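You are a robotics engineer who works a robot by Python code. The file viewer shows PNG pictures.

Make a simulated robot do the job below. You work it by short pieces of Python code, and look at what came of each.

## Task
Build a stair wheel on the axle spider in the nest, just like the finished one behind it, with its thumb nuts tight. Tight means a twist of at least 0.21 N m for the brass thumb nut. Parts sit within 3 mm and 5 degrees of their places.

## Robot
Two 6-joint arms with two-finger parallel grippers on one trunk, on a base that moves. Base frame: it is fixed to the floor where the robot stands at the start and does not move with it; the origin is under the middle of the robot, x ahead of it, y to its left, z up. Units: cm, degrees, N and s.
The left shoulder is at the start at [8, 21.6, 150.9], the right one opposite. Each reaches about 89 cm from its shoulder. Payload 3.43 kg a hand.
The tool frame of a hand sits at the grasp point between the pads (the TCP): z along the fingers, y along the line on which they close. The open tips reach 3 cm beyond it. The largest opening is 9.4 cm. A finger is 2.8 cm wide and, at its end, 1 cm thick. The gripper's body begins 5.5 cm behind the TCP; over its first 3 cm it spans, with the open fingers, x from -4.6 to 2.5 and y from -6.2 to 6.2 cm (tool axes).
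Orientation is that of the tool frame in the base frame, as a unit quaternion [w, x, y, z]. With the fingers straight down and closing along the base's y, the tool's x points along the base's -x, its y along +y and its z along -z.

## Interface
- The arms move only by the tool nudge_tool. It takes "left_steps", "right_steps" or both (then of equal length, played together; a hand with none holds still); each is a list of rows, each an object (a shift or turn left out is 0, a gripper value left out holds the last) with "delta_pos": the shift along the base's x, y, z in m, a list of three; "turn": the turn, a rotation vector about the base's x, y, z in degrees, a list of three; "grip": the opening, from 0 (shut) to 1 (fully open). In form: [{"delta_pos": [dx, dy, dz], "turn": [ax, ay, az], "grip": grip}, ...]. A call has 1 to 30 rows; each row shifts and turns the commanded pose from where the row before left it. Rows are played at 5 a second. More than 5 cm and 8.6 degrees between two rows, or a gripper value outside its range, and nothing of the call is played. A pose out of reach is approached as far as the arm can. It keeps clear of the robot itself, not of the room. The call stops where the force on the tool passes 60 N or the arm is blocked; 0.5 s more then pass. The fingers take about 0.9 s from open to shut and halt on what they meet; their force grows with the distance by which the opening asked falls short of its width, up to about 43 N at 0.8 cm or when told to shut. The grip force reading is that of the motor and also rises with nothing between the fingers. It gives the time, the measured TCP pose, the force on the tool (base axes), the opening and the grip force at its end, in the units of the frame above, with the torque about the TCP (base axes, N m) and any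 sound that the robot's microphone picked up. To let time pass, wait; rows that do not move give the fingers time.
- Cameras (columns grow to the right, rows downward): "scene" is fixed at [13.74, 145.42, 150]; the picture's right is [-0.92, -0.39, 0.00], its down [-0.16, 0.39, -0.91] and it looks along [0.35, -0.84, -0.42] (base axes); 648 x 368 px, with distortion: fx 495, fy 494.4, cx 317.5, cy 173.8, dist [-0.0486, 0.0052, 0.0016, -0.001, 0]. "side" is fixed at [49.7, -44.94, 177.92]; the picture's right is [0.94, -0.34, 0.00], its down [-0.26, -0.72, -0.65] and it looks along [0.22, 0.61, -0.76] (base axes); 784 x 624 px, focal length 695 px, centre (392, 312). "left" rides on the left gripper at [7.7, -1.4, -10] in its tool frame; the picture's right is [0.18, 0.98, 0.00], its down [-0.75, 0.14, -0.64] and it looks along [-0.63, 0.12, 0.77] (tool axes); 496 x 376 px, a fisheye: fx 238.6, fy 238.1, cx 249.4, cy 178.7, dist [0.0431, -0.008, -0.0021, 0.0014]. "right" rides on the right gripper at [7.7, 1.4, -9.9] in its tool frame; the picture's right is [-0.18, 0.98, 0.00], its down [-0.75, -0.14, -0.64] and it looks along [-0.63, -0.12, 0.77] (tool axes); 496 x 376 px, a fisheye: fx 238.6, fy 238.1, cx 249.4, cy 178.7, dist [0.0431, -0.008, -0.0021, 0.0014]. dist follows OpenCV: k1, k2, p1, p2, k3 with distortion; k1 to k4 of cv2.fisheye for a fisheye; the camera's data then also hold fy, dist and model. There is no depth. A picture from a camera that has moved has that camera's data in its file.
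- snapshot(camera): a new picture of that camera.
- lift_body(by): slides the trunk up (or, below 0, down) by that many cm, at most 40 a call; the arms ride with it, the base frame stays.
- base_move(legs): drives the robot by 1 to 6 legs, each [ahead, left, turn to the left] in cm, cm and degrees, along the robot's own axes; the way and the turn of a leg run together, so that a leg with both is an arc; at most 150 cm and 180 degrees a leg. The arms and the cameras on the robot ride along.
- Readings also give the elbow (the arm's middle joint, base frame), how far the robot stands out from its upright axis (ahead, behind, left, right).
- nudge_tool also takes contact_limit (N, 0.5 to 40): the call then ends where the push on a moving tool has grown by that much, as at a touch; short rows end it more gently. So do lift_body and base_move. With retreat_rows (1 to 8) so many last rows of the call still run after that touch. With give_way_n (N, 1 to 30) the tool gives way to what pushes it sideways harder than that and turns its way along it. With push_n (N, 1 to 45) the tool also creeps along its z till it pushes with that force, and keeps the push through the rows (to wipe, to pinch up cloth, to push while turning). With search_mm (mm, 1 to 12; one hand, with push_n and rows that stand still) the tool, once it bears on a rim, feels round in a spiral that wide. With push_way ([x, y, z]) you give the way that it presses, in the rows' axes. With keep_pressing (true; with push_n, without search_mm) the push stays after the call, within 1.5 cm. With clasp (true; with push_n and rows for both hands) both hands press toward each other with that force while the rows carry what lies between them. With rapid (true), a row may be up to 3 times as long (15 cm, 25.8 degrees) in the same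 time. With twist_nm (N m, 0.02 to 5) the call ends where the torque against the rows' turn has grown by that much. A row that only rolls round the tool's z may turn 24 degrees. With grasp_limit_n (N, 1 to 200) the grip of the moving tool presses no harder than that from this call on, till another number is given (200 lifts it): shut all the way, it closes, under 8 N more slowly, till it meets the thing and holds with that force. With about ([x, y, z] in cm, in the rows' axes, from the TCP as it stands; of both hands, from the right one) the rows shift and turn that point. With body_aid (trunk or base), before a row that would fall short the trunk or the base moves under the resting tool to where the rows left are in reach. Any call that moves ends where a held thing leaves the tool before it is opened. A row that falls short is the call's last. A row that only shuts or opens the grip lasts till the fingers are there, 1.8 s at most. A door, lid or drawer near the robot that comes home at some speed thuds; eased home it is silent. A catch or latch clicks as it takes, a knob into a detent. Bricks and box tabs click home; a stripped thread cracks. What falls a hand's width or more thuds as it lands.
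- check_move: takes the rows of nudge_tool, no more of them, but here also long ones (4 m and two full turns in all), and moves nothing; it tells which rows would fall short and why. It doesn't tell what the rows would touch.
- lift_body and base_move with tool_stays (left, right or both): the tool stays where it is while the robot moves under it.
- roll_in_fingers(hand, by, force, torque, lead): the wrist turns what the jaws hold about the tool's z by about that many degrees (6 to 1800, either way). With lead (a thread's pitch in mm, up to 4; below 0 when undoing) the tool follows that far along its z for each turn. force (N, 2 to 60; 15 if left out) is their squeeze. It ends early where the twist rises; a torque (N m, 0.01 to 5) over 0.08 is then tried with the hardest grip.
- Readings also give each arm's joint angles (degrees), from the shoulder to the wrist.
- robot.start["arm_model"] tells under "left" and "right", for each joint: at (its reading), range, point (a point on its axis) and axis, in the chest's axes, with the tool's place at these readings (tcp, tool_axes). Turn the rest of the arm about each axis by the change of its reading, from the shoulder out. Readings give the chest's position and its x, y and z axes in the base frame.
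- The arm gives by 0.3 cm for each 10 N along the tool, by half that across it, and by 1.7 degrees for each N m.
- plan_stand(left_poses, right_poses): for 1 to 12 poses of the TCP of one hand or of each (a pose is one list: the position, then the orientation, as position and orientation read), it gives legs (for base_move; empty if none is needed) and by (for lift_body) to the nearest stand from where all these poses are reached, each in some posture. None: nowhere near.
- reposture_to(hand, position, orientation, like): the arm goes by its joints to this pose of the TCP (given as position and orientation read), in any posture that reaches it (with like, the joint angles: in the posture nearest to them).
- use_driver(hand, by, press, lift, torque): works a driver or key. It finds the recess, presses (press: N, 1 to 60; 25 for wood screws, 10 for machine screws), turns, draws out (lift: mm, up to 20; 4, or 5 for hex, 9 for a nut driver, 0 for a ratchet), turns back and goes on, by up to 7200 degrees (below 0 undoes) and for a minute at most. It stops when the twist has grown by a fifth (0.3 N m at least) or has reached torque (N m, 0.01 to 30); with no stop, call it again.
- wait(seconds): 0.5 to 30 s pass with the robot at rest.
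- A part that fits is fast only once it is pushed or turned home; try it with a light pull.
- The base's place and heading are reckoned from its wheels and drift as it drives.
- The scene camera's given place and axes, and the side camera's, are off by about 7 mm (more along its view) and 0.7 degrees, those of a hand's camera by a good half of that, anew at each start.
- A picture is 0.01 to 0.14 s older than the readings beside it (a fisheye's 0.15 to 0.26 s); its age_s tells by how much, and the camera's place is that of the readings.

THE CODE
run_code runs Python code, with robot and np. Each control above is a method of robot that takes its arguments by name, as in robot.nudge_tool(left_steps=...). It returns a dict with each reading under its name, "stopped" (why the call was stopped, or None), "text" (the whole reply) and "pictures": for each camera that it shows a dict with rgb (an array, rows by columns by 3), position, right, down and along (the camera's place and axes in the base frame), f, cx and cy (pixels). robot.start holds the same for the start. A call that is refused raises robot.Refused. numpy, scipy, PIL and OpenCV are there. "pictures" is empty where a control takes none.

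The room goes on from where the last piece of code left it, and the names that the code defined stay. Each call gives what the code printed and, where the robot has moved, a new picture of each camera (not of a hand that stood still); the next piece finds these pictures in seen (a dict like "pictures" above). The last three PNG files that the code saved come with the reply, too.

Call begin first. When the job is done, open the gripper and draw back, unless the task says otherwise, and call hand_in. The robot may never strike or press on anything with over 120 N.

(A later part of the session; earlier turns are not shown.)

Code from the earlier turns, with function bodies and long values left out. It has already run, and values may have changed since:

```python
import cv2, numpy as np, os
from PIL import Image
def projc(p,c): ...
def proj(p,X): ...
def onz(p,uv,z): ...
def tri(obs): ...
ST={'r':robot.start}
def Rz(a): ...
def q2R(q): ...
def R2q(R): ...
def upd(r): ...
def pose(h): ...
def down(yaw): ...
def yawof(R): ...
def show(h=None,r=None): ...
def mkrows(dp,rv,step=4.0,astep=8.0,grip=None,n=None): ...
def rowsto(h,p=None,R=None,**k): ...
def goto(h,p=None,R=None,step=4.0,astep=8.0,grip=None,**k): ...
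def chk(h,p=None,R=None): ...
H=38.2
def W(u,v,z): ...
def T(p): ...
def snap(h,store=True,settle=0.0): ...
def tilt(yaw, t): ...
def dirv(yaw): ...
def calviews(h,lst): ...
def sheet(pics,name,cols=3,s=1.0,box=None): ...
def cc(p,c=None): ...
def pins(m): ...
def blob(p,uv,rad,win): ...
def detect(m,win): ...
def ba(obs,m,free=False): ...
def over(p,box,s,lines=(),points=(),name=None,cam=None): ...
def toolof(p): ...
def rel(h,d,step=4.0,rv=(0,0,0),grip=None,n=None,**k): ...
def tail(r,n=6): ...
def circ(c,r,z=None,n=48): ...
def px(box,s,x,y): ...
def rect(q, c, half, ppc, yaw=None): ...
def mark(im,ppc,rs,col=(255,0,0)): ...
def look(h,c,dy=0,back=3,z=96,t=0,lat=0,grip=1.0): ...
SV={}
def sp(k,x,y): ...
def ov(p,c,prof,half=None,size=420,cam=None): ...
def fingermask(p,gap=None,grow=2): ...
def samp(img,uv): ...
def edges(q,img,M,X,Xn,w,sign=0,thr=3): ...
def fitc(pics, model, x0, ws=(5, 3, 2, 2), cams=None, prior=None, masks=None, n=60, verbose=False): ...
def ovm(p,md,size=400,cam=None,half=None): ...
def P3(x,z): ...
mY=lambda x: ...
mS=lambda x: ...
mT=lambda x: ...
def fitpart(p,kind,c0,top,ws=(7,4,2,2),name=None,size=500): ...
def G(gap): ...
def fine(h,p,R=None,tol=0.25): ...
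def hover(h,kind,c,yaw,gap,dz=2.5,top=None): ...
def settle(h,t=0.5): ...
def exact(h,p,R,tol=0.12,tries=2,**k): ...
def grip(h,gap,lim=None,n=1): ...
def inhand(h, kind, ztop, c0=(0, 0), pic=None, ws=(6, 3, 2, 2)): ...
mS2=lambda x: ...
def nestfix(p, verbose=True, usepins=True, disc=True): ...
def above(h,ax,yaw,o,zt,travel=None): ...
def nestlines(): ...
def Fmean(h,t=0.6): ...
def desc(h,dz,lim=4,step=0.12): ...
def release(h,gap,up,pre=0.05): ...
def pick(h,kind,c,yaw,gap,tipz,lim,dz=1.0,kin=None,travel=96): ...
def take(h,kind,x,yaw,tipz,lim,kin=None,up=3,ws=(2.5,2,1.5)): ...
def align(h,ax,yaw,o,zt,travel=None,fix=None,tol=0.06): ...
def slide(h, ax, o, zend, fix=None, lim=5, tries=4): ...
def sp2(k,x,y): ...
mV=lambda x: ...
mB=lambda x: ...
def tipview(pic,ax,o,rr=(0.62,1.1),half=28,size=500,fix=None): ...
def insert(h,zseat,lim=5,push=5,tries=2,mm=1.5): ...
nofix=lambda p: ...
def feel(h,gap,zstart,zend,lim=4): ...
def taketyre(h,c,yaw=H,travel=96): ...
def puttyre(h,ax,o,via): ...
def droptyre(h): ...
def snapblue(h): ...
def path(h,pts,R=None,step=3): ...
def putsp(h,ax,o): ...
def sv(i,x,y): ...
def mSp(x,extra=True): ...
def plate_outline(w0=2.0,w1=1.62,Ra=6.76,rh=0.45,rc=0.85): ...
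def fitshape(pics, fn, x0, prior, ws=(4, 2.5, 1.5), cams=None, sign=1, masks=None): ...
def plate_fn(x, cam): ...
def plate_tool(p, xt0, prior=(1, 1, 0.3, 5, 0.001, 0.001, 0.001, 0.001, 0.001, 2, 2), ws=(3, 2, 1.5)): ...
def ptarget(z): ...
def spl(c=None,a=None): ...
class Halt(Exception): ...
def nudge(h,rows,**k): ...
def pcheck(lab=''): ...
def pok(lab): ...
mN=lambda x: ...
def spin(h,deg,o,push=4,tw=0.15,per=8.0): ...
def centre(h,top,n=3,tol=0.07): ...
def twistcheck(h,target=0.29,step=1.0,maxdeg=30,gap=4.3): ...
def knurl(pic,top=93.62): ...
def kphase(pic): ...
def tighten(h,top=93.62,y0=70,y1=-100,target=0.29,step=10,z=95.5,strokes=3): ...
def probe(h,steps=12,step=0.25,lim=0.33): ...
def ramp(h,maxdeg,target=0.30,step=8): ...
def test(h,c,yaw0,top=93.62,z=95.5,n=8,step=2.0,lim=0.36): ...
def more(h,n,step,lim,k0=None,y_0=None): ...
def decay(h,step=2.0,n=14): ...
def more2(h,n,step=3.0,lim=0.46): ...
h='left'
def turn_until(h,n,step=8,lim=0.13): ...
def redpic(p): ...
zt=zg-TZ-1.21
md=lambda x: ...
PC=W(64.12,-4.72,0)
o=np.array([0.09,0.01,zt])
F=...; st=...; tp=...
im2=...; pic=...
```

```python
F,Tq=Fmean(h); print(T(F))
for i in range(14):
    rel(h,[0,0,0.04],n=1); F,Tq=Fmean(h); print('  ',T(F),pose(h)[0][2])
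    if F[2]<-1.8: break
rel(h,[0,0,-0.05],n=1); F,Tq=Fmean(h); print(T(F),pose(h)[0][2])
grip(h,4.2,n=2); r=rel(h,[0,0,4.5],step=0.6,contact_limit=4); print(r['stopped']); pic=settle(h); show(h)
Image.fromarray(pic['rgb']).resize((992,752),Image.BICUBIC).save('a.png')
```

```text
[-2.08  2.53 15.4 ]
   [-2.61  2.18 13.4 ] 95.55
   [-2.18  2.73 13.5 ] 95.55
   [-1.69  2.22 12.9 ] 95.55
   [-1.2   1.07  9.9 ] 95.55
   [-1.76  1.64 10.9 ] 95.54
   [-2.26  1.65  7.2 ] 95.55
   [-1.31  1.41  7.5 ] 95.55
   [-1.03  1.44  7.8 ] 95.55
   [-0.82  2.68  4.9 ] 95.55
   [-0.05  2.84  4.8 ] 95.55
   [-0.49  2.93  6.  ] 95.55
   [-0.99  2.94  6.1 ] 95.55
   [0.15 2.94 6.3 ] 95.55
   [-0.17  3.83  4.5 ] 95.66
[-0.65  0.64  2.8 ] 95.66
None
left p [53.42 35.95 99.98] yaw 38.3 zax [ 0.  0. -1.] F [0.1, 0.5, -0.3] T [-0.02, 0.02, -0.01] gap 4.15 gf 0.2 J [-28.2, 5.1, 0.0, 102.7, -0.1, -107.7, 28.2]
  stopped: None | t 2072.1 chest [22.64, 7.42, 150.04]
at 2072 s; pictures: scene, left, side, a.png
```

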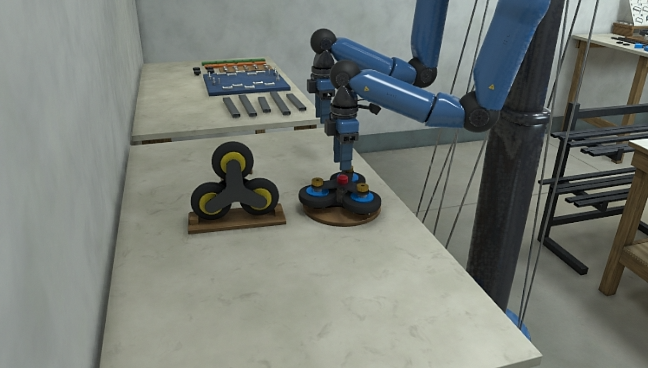

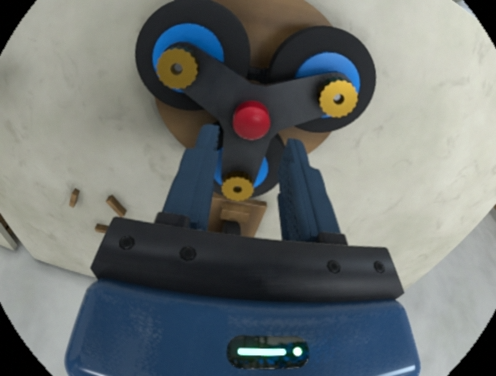

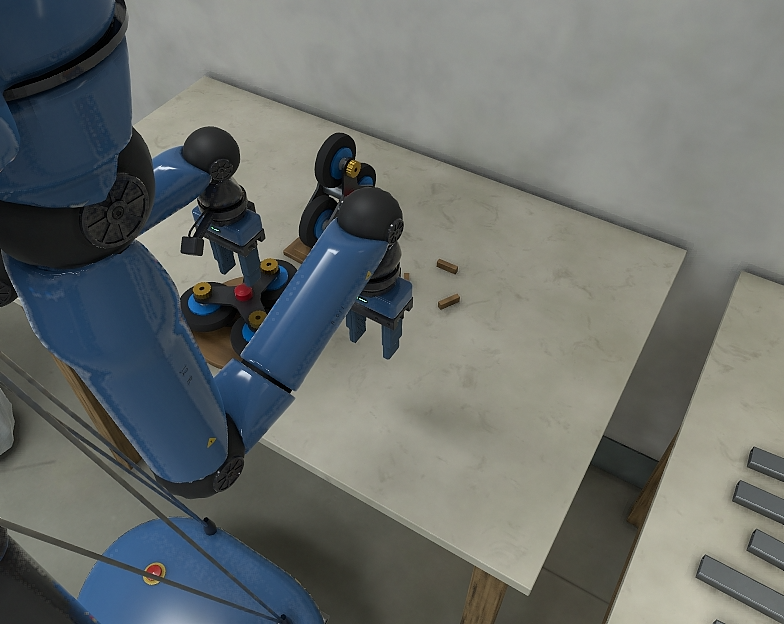

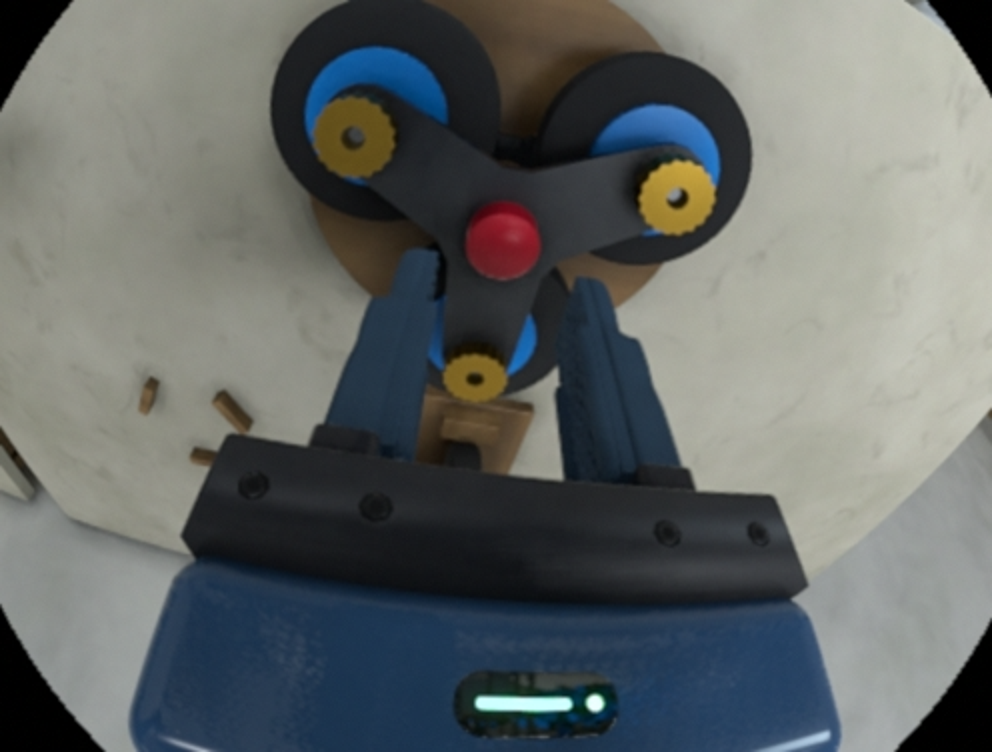

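```python
x,e,im=fitpart(pic,'cap',P3(PC,0),93.55,ws=(3,2,1.5)); print(T(x),e)
exact(h,P3(x,97.0),down(H),step=0.6); goto(h,P3(x,95.6),down(H),step=0.15,contact_limit=3)
pic=settle(h); tp,R=toolof(pic); x,e,im=fitpart(pic,'cap',P3(PC,0),93.55,ws=(3,2,1.5)); d=x-tp; d[2]=0; print(T(x),T(d))
if np.linalg.norm(d)>0.08: rel(h,d)
grip(h,0,lim=25,n=3); F,Tq=Fmean(h,1.0); print('gripped',T(F),pose(h)[0][2],ST['r']['left_finger_gap'])
for i in range(4):
    rel(h,[0,0,0.08],n=2); F,Tq=Fmean(h,1.0); print('  ',T(F),pose(h)[0][2])
    if F[2]<-1.8: break
pic=settle(h); Image.fromarray(im).save('a.png')
```

```text
[64.19 -4.79 93.55] (56, 0.35)
[64.18 -4.52 93.55] [-0.01  0.12  0.  ]
gripped [0.14 1.8  1.  ] 95.62 2.66
   [ 0.02 -0.14 -0.3 ] 95.62
   [-0.87 -0.46 -3.1 ] 95.62
at 2086 s; pictures: scene, left, side, a.png
```

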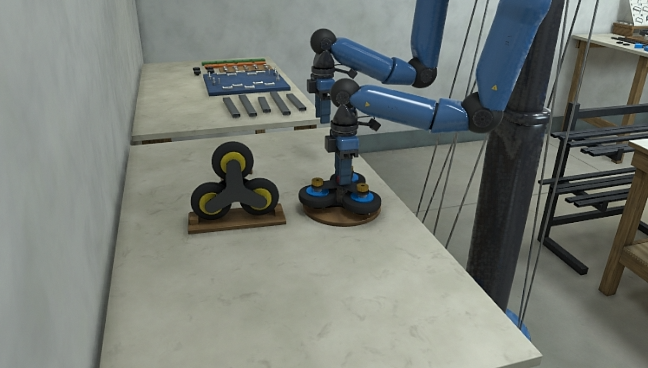

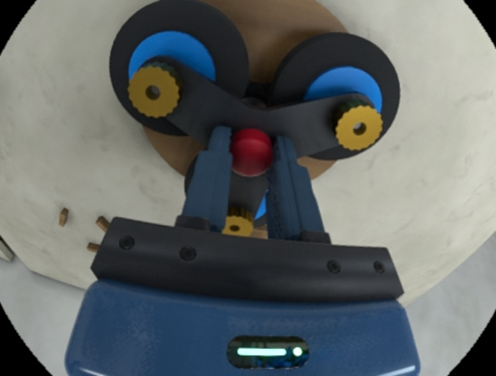

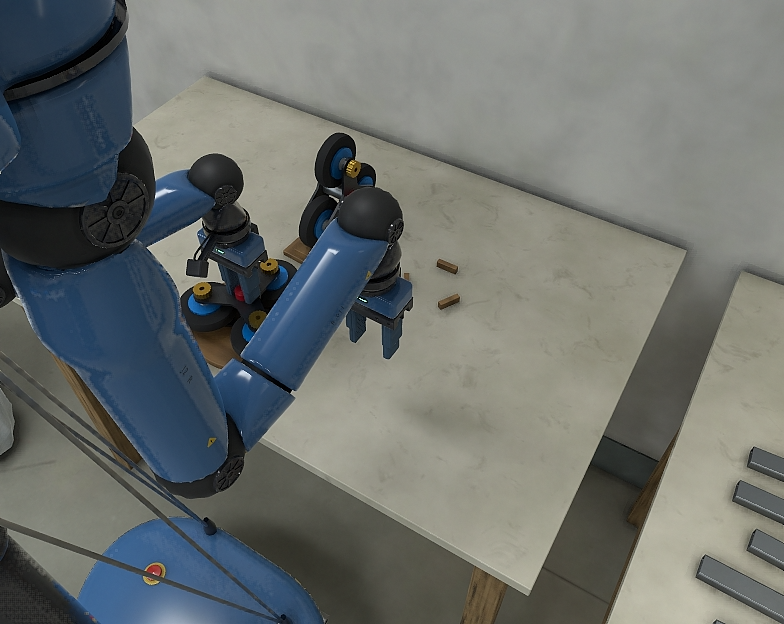

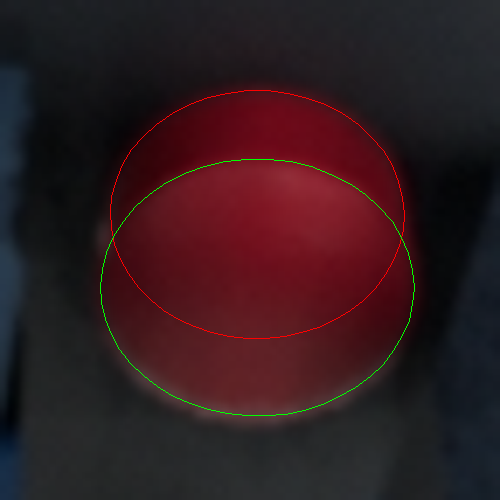

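```python
rel(h,[0,0,-0.1],n=2); F,Tq=Fmean(h); print(T(F))
grip(h,4.5,n=2); r=rel(h,[0,0,4.0],step=0.6,contact_limit=4); print(r['stopped'])
S_=spl(); print([T(P3(s,0))[:2] for s in S_])
print(chk(h,P3(S_[2],99.5),down(H))); print(chk(h,P3(S_[2],95.6),down(H+20))); print(chk(h,P3(S_[0],95.6),down(H+20))); show('right')
```

```text
[-1.52  0.82 -0.5 ]
None
[array([70.84, -4.52]), array([60.63,  1.22]), array([ 60.77, -10.49])]
every row is in reach
every row is in reach
every row is in reach
right p [ 68.38  13.39 102.95] yaw 38.2 zax [-0. -0. -1.] F [0.2, 0.4, 0.2] T [0.0, 0.0, -0.01] gap 4.54 gf 0.1 J [3.7, -3.9, 0.0, 118.4, -0.1, -114.7, -3.6]
  stopped: None | t 2090.3 chest [22.64, 7.41, 150.04]
at 2090 s; pictures: scene, left, side
```

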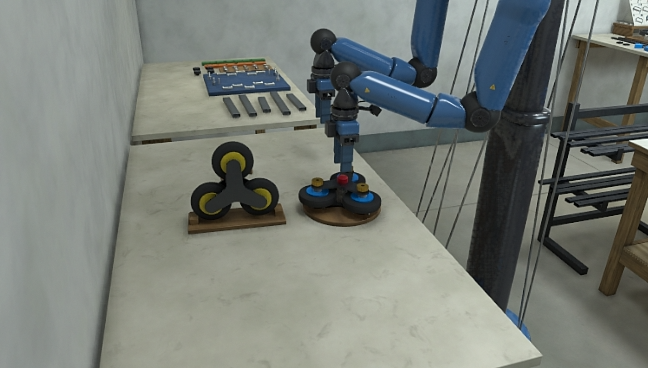

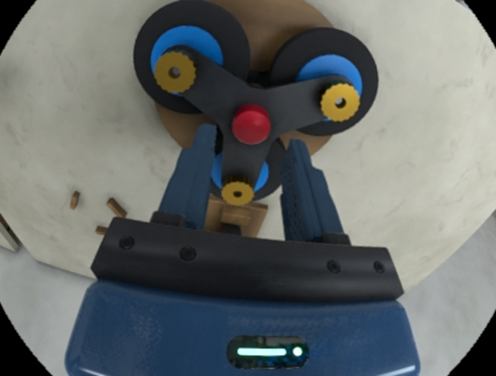

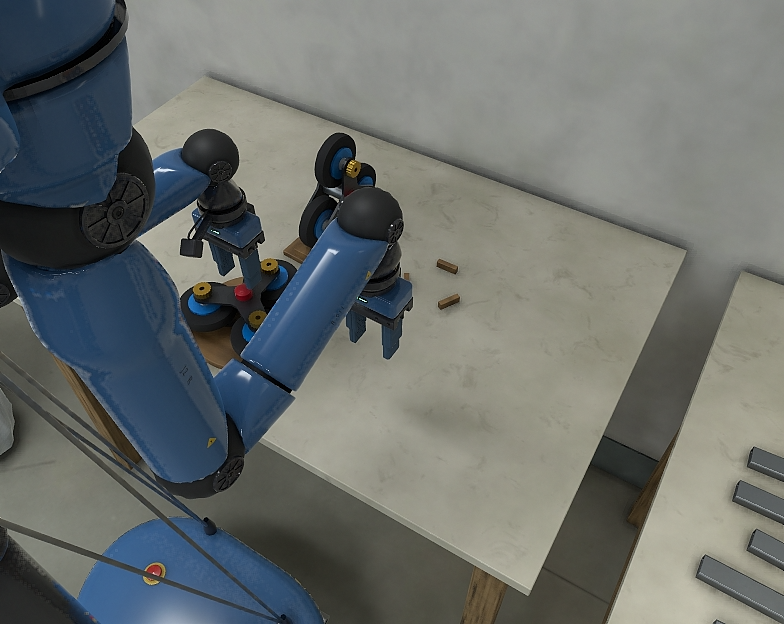

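```python
def recheck(h,c,yaw0):
    goto(h,P3(c,99.0),down(H+yaw0),grip=G(4.5),step=2); exact(h,P3(c,97.2),down(H+yaw0),step=0.5)
    goto(h,P3(c,95.6),step=0.2,contact_limit=3); centre(h,93.62,n=4,tol=0.1)
    grip(h,0,lim=200,n=4); pic=settle(h); print('  gripped',ST['r'][h+'_finger_gap'],T(ST['r'][h+'_wrist_force']),ST['r'][h+'_torque'])
    ok=more2(h,4,step=2.0,lim=0.30)
    grip(h,4.5,n=2); r=rel(h,[0,0,3.6],step=0.6,contact_limit=4); print(ok,r['stopped'])
recheck(h,S_[0],0); recheck(h,S_[2],30)
```

```text
nut off [ 0.14 -0.11] (120, 0.16)
  nut off [-0.1  -0.04] (120, 0.22)
  nut off [-0.04  0.  ] (120, 0.15)
  gripped 2.85 [-0.67 -0.36  0.4 ] [0.04, 0.19, 0.04]
  hand 1.9 nut 0.5  Tz 0.31 then 0.21 gap 2.85 dt 0.8
  hand 3.6 nut 1.0  Tz 0.33 then 0.18 gap 2.85 dt 0.6
True None
  nut off [ 0.01 -0.01] (120, 0.2)
  gripped 2.81 [-1.16  0.15  0.6 ] [-0.06, -0.03, -0.03]
  hand 1.8 nut 1.0  Tz 0.42 then 0.25 gap 2.82 dt 0.7
  hand 3.6 nut 2.8  Tz 0.45 then 0.24 gap 2.82 dt 0.6
True None
at 2122 s; pictures: scene, left, side
```

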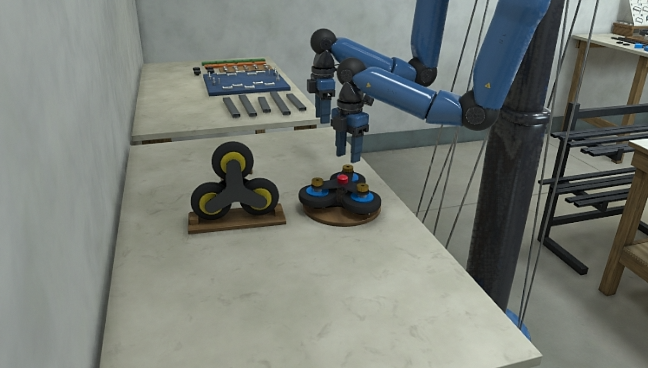

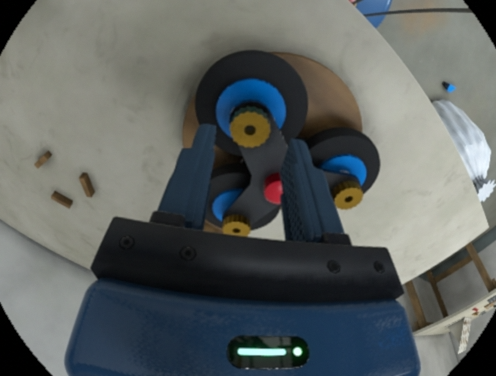

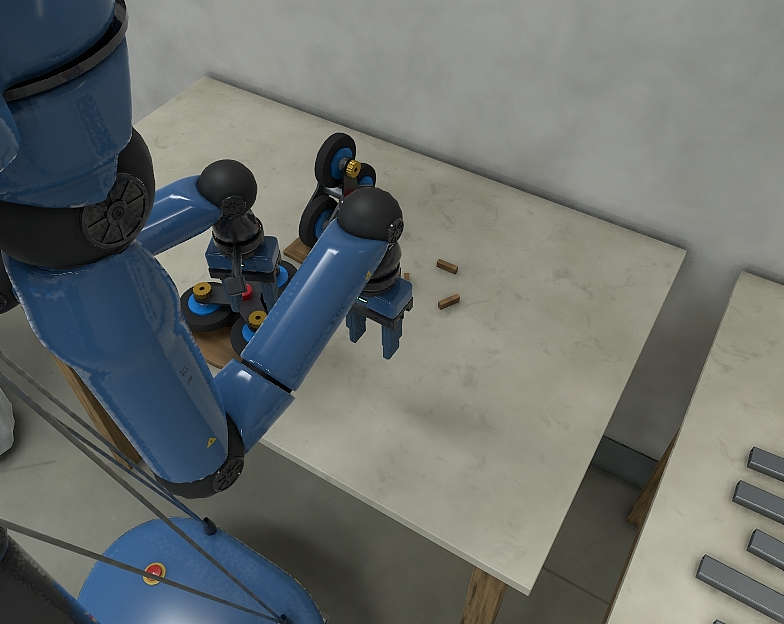

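```python
a,_=pose(h); goto(h,P3(a,101),step=1); goto(h,W(60,12,101),down(H),step=3)
FV=[]
goto(h,W(66,16,99),down(H-20),step=3); FV.append(settle(h))
goto(h,W(60,14,93),down(H),step=3); FV.append(settle(h))
goto(h,W(58,22,102),down(H),step=3,grip=1.0); settle(h)
Image.fromarray(np.hstack([np.array(Image.fromarray(p['rgb']).resize((892,676),Image.BICUBIC)) for p in FV])).save('a.png')
rp=snap('right'); Image.fromarray(rp['rgb']).resize((992,752),Image.BICUBIC).save('b.png')
sp_=robot.snapshot(camera='scene')['pictures']['scene']['rgb']; s0=robot.start['pictures']['scene']['rgb']
Image.fromarray(np.vstack([np.array(Image.fromarray(s[125:245,170:400]).resize((1150,600),Image.BICUBIC)) for s in (s0,sp_)])).save('c.png')
```

```text
at 2130 s; pictures: scene, left, side, a.png, b.png, c.png
```

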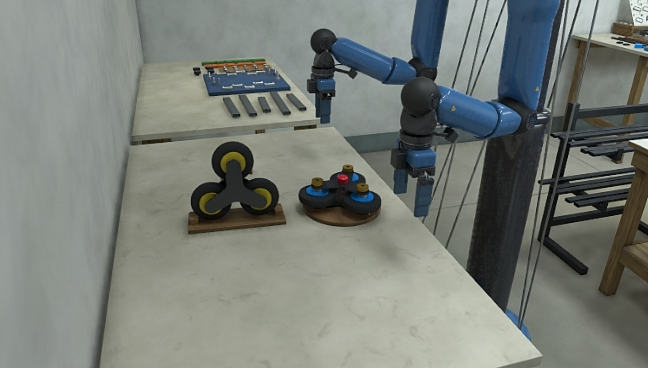

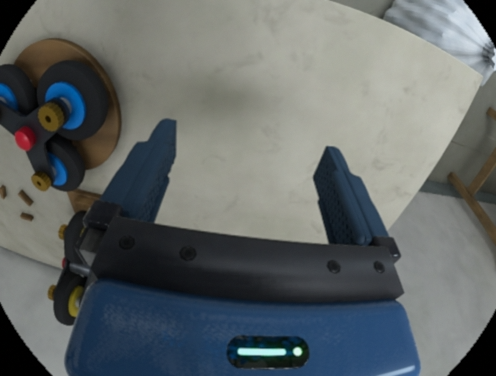

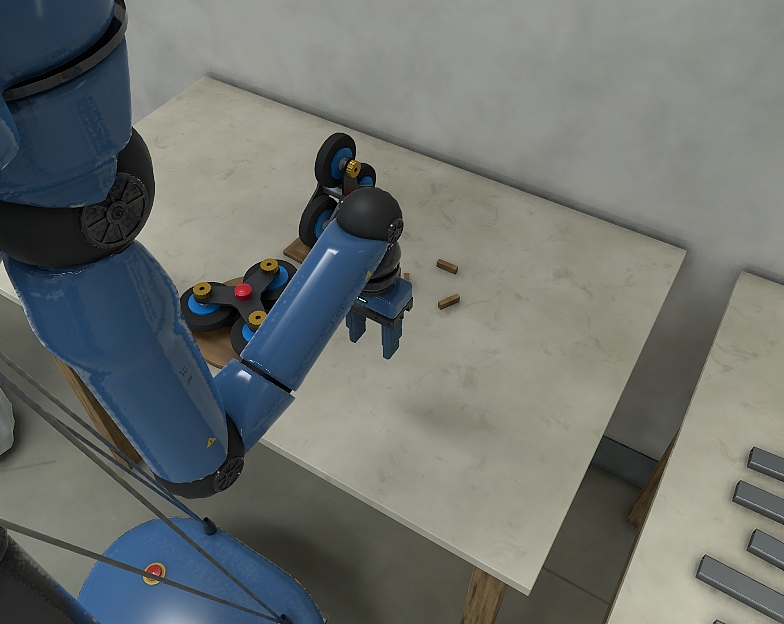

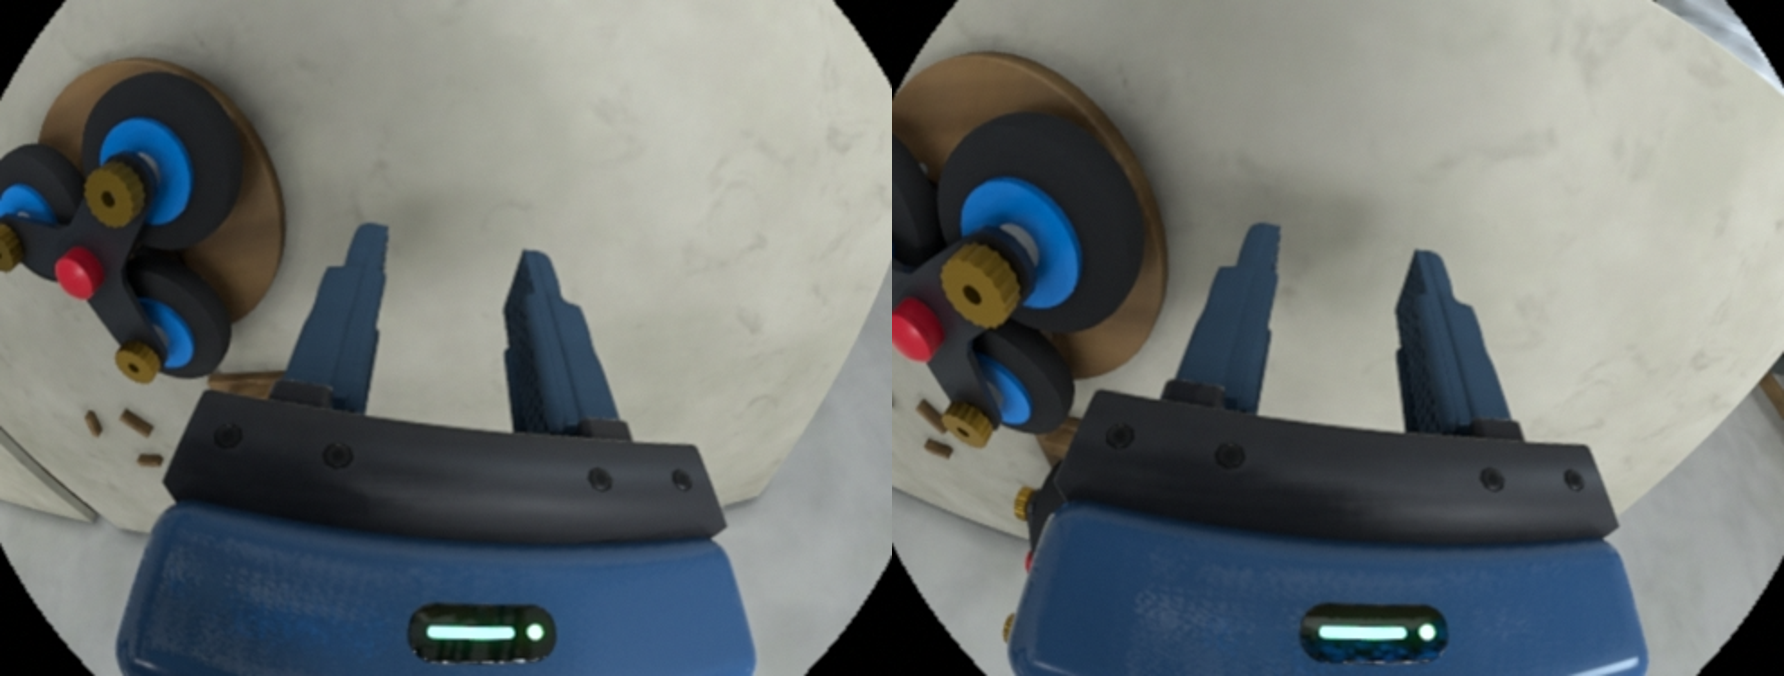

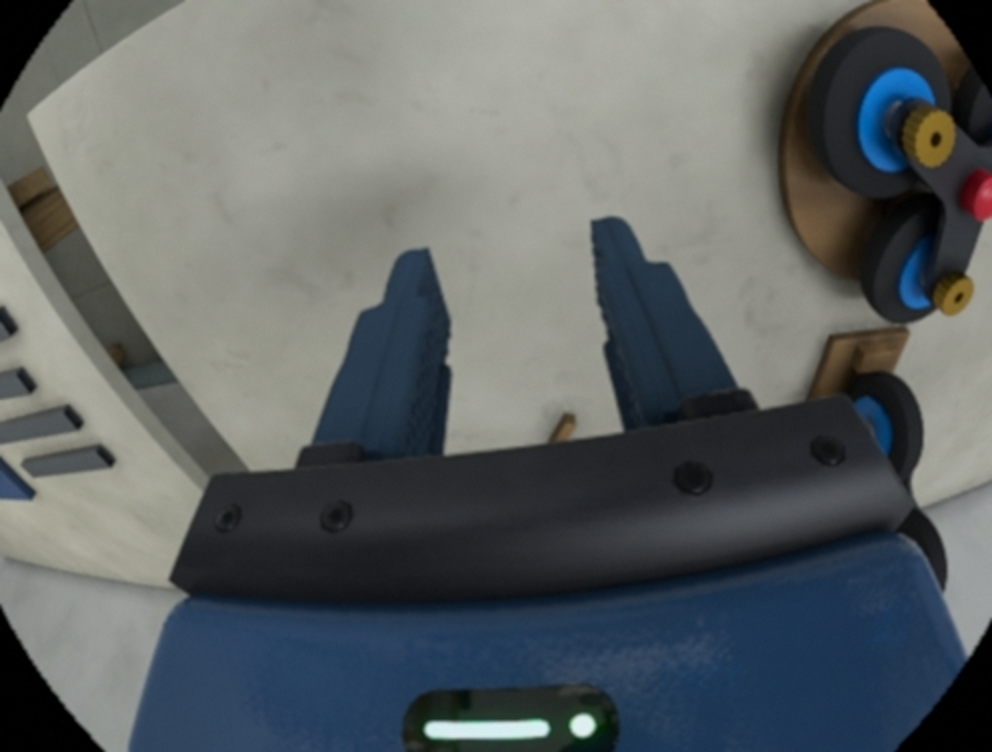

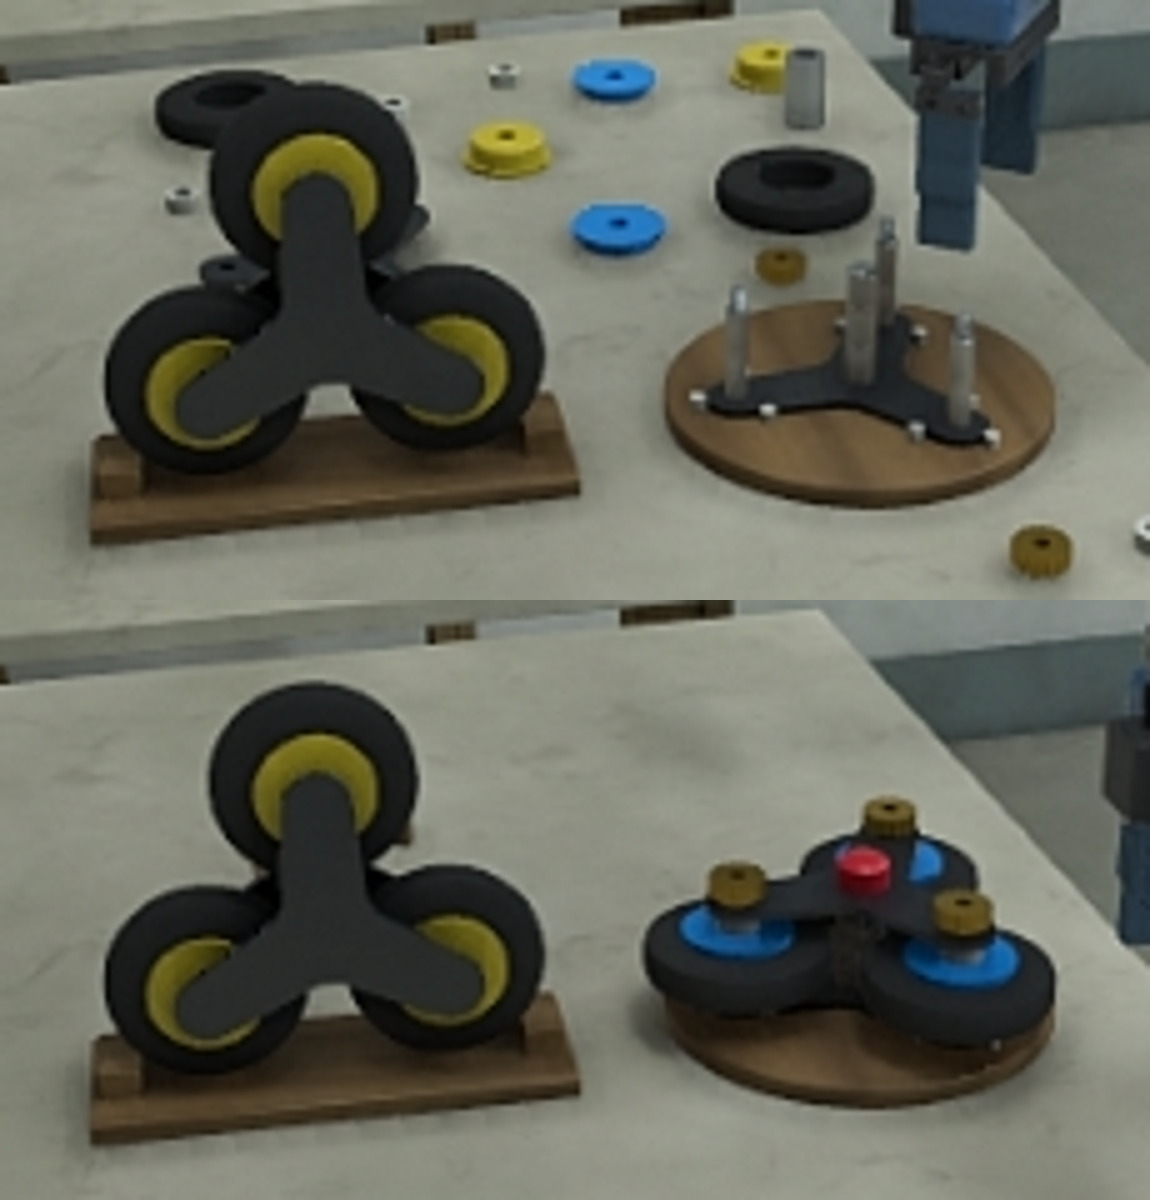

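```python
goto('right',W(56,-36,102),down(H),grip=1.0); goto('left',W(55,26,102),down(H),grip=1.0); settle('left'); show('left'); show('right')
ks=list(SV.keys()); print(ks, type(SV[ks[0]]))
ps=[]
for k in ks:
    v=SV[k]
    if isinstance(v,dict) and 'rgb' in v: ps.append(v['rgb'])
    elif isinstance(v,dict): ps+= [q['rgb'] for q in v.values() if isinstance(q,dict) and 'rgb' in q]
    else: ps+=[q['rgb'] for q in v]
ps=[robot.start['pictures']['left']['rgb'],robot.start['pictures']['right']['rgb']]+[p for p in ps if p.shape[:2]==(376,496)]
ps=ps[:12]
while len(ps)%3: ps.append(0*ps[0])
Image.fromarray(np.vstack([np.hstack(ps[i:i+3]) for i in range(0,len(ps),3)])).save('a.png')
```

```text
left p [ 27.24  54.6  101.72] yaw 38.1 zax [ 0.  0. -1.] F [0.1, 0.1, -0.3] T [0.01, -0.02, 0.0] gap 9.4 gf 0.1 J [27.0, -10.7, 0.0, 122.7, -0.1, -111.8, -27.1]
  stopped: None | t 2132.4 chest [22.68, 7.56, 150.15]
right p [ 66.3    6.12 102.08] yaw 38.2 zax [ 0.01  0.   -1.  ] F [-0.1, 0.4, -0.1] T [-0.02, -0.01, 0.01] gap 9.38 gf 0.0 J [14.0, -13.1, 0.0, 125.6, 0.1, -112.3, -13.9]
  stopped: None | t 2132.4 chest [22.68, 7.56, 150.15]
['a', 'b', 'c', 'd', 'e', 'f', 'g', 'h', 'i', 'j', 'k', 'l'] <class 'dict'>
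at 2132 s; pictures: scene, right, left, side, a.png
```

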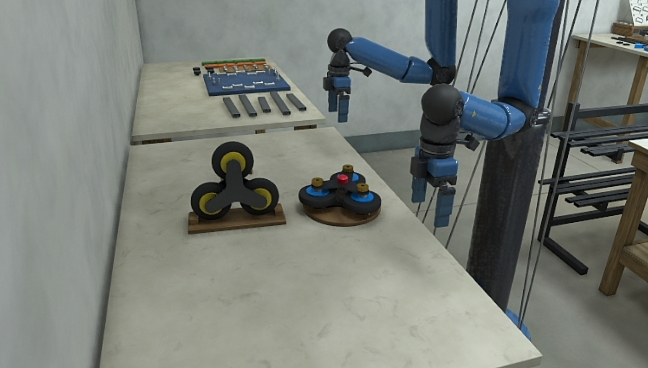

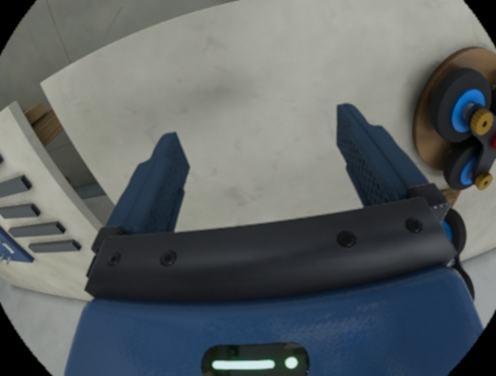

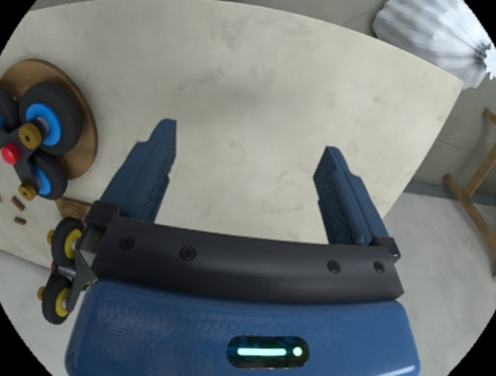

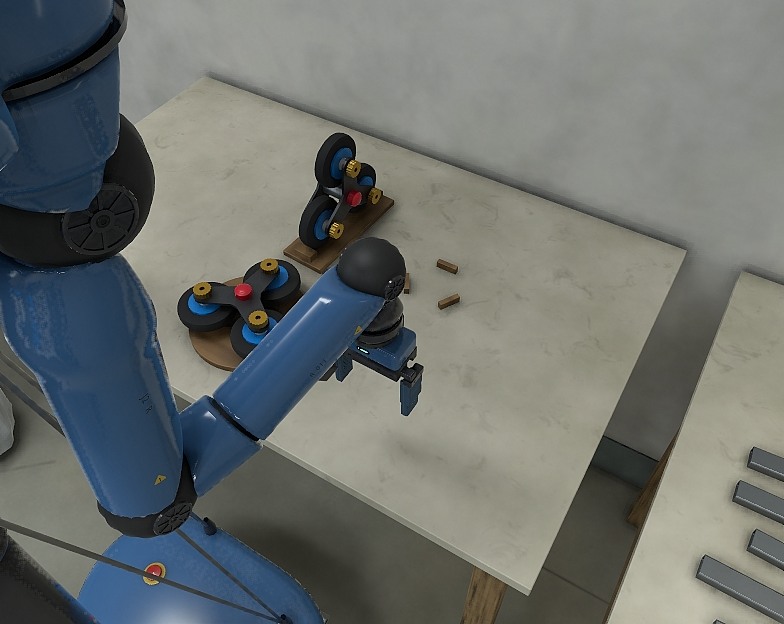

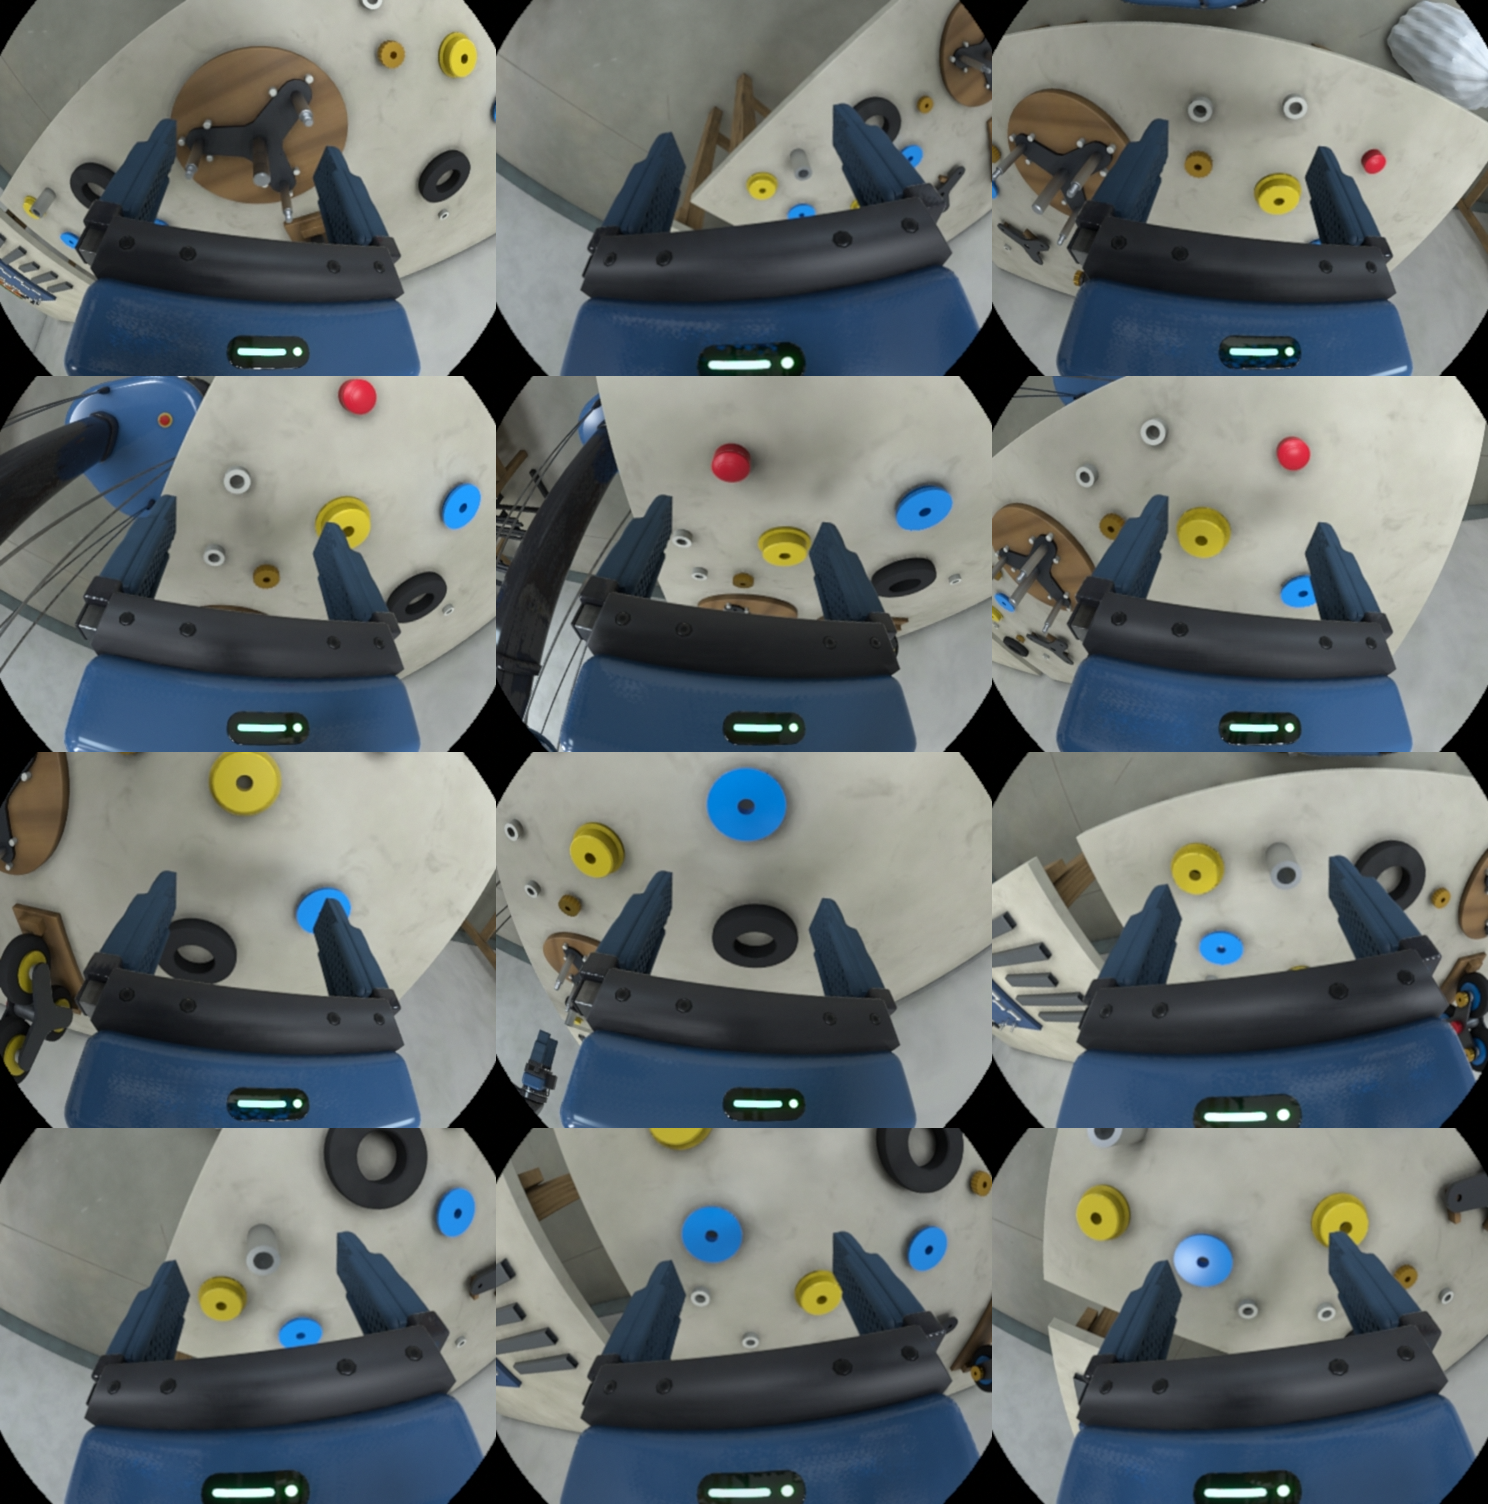

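Request:
hand_in()

```text
Handed in.
```

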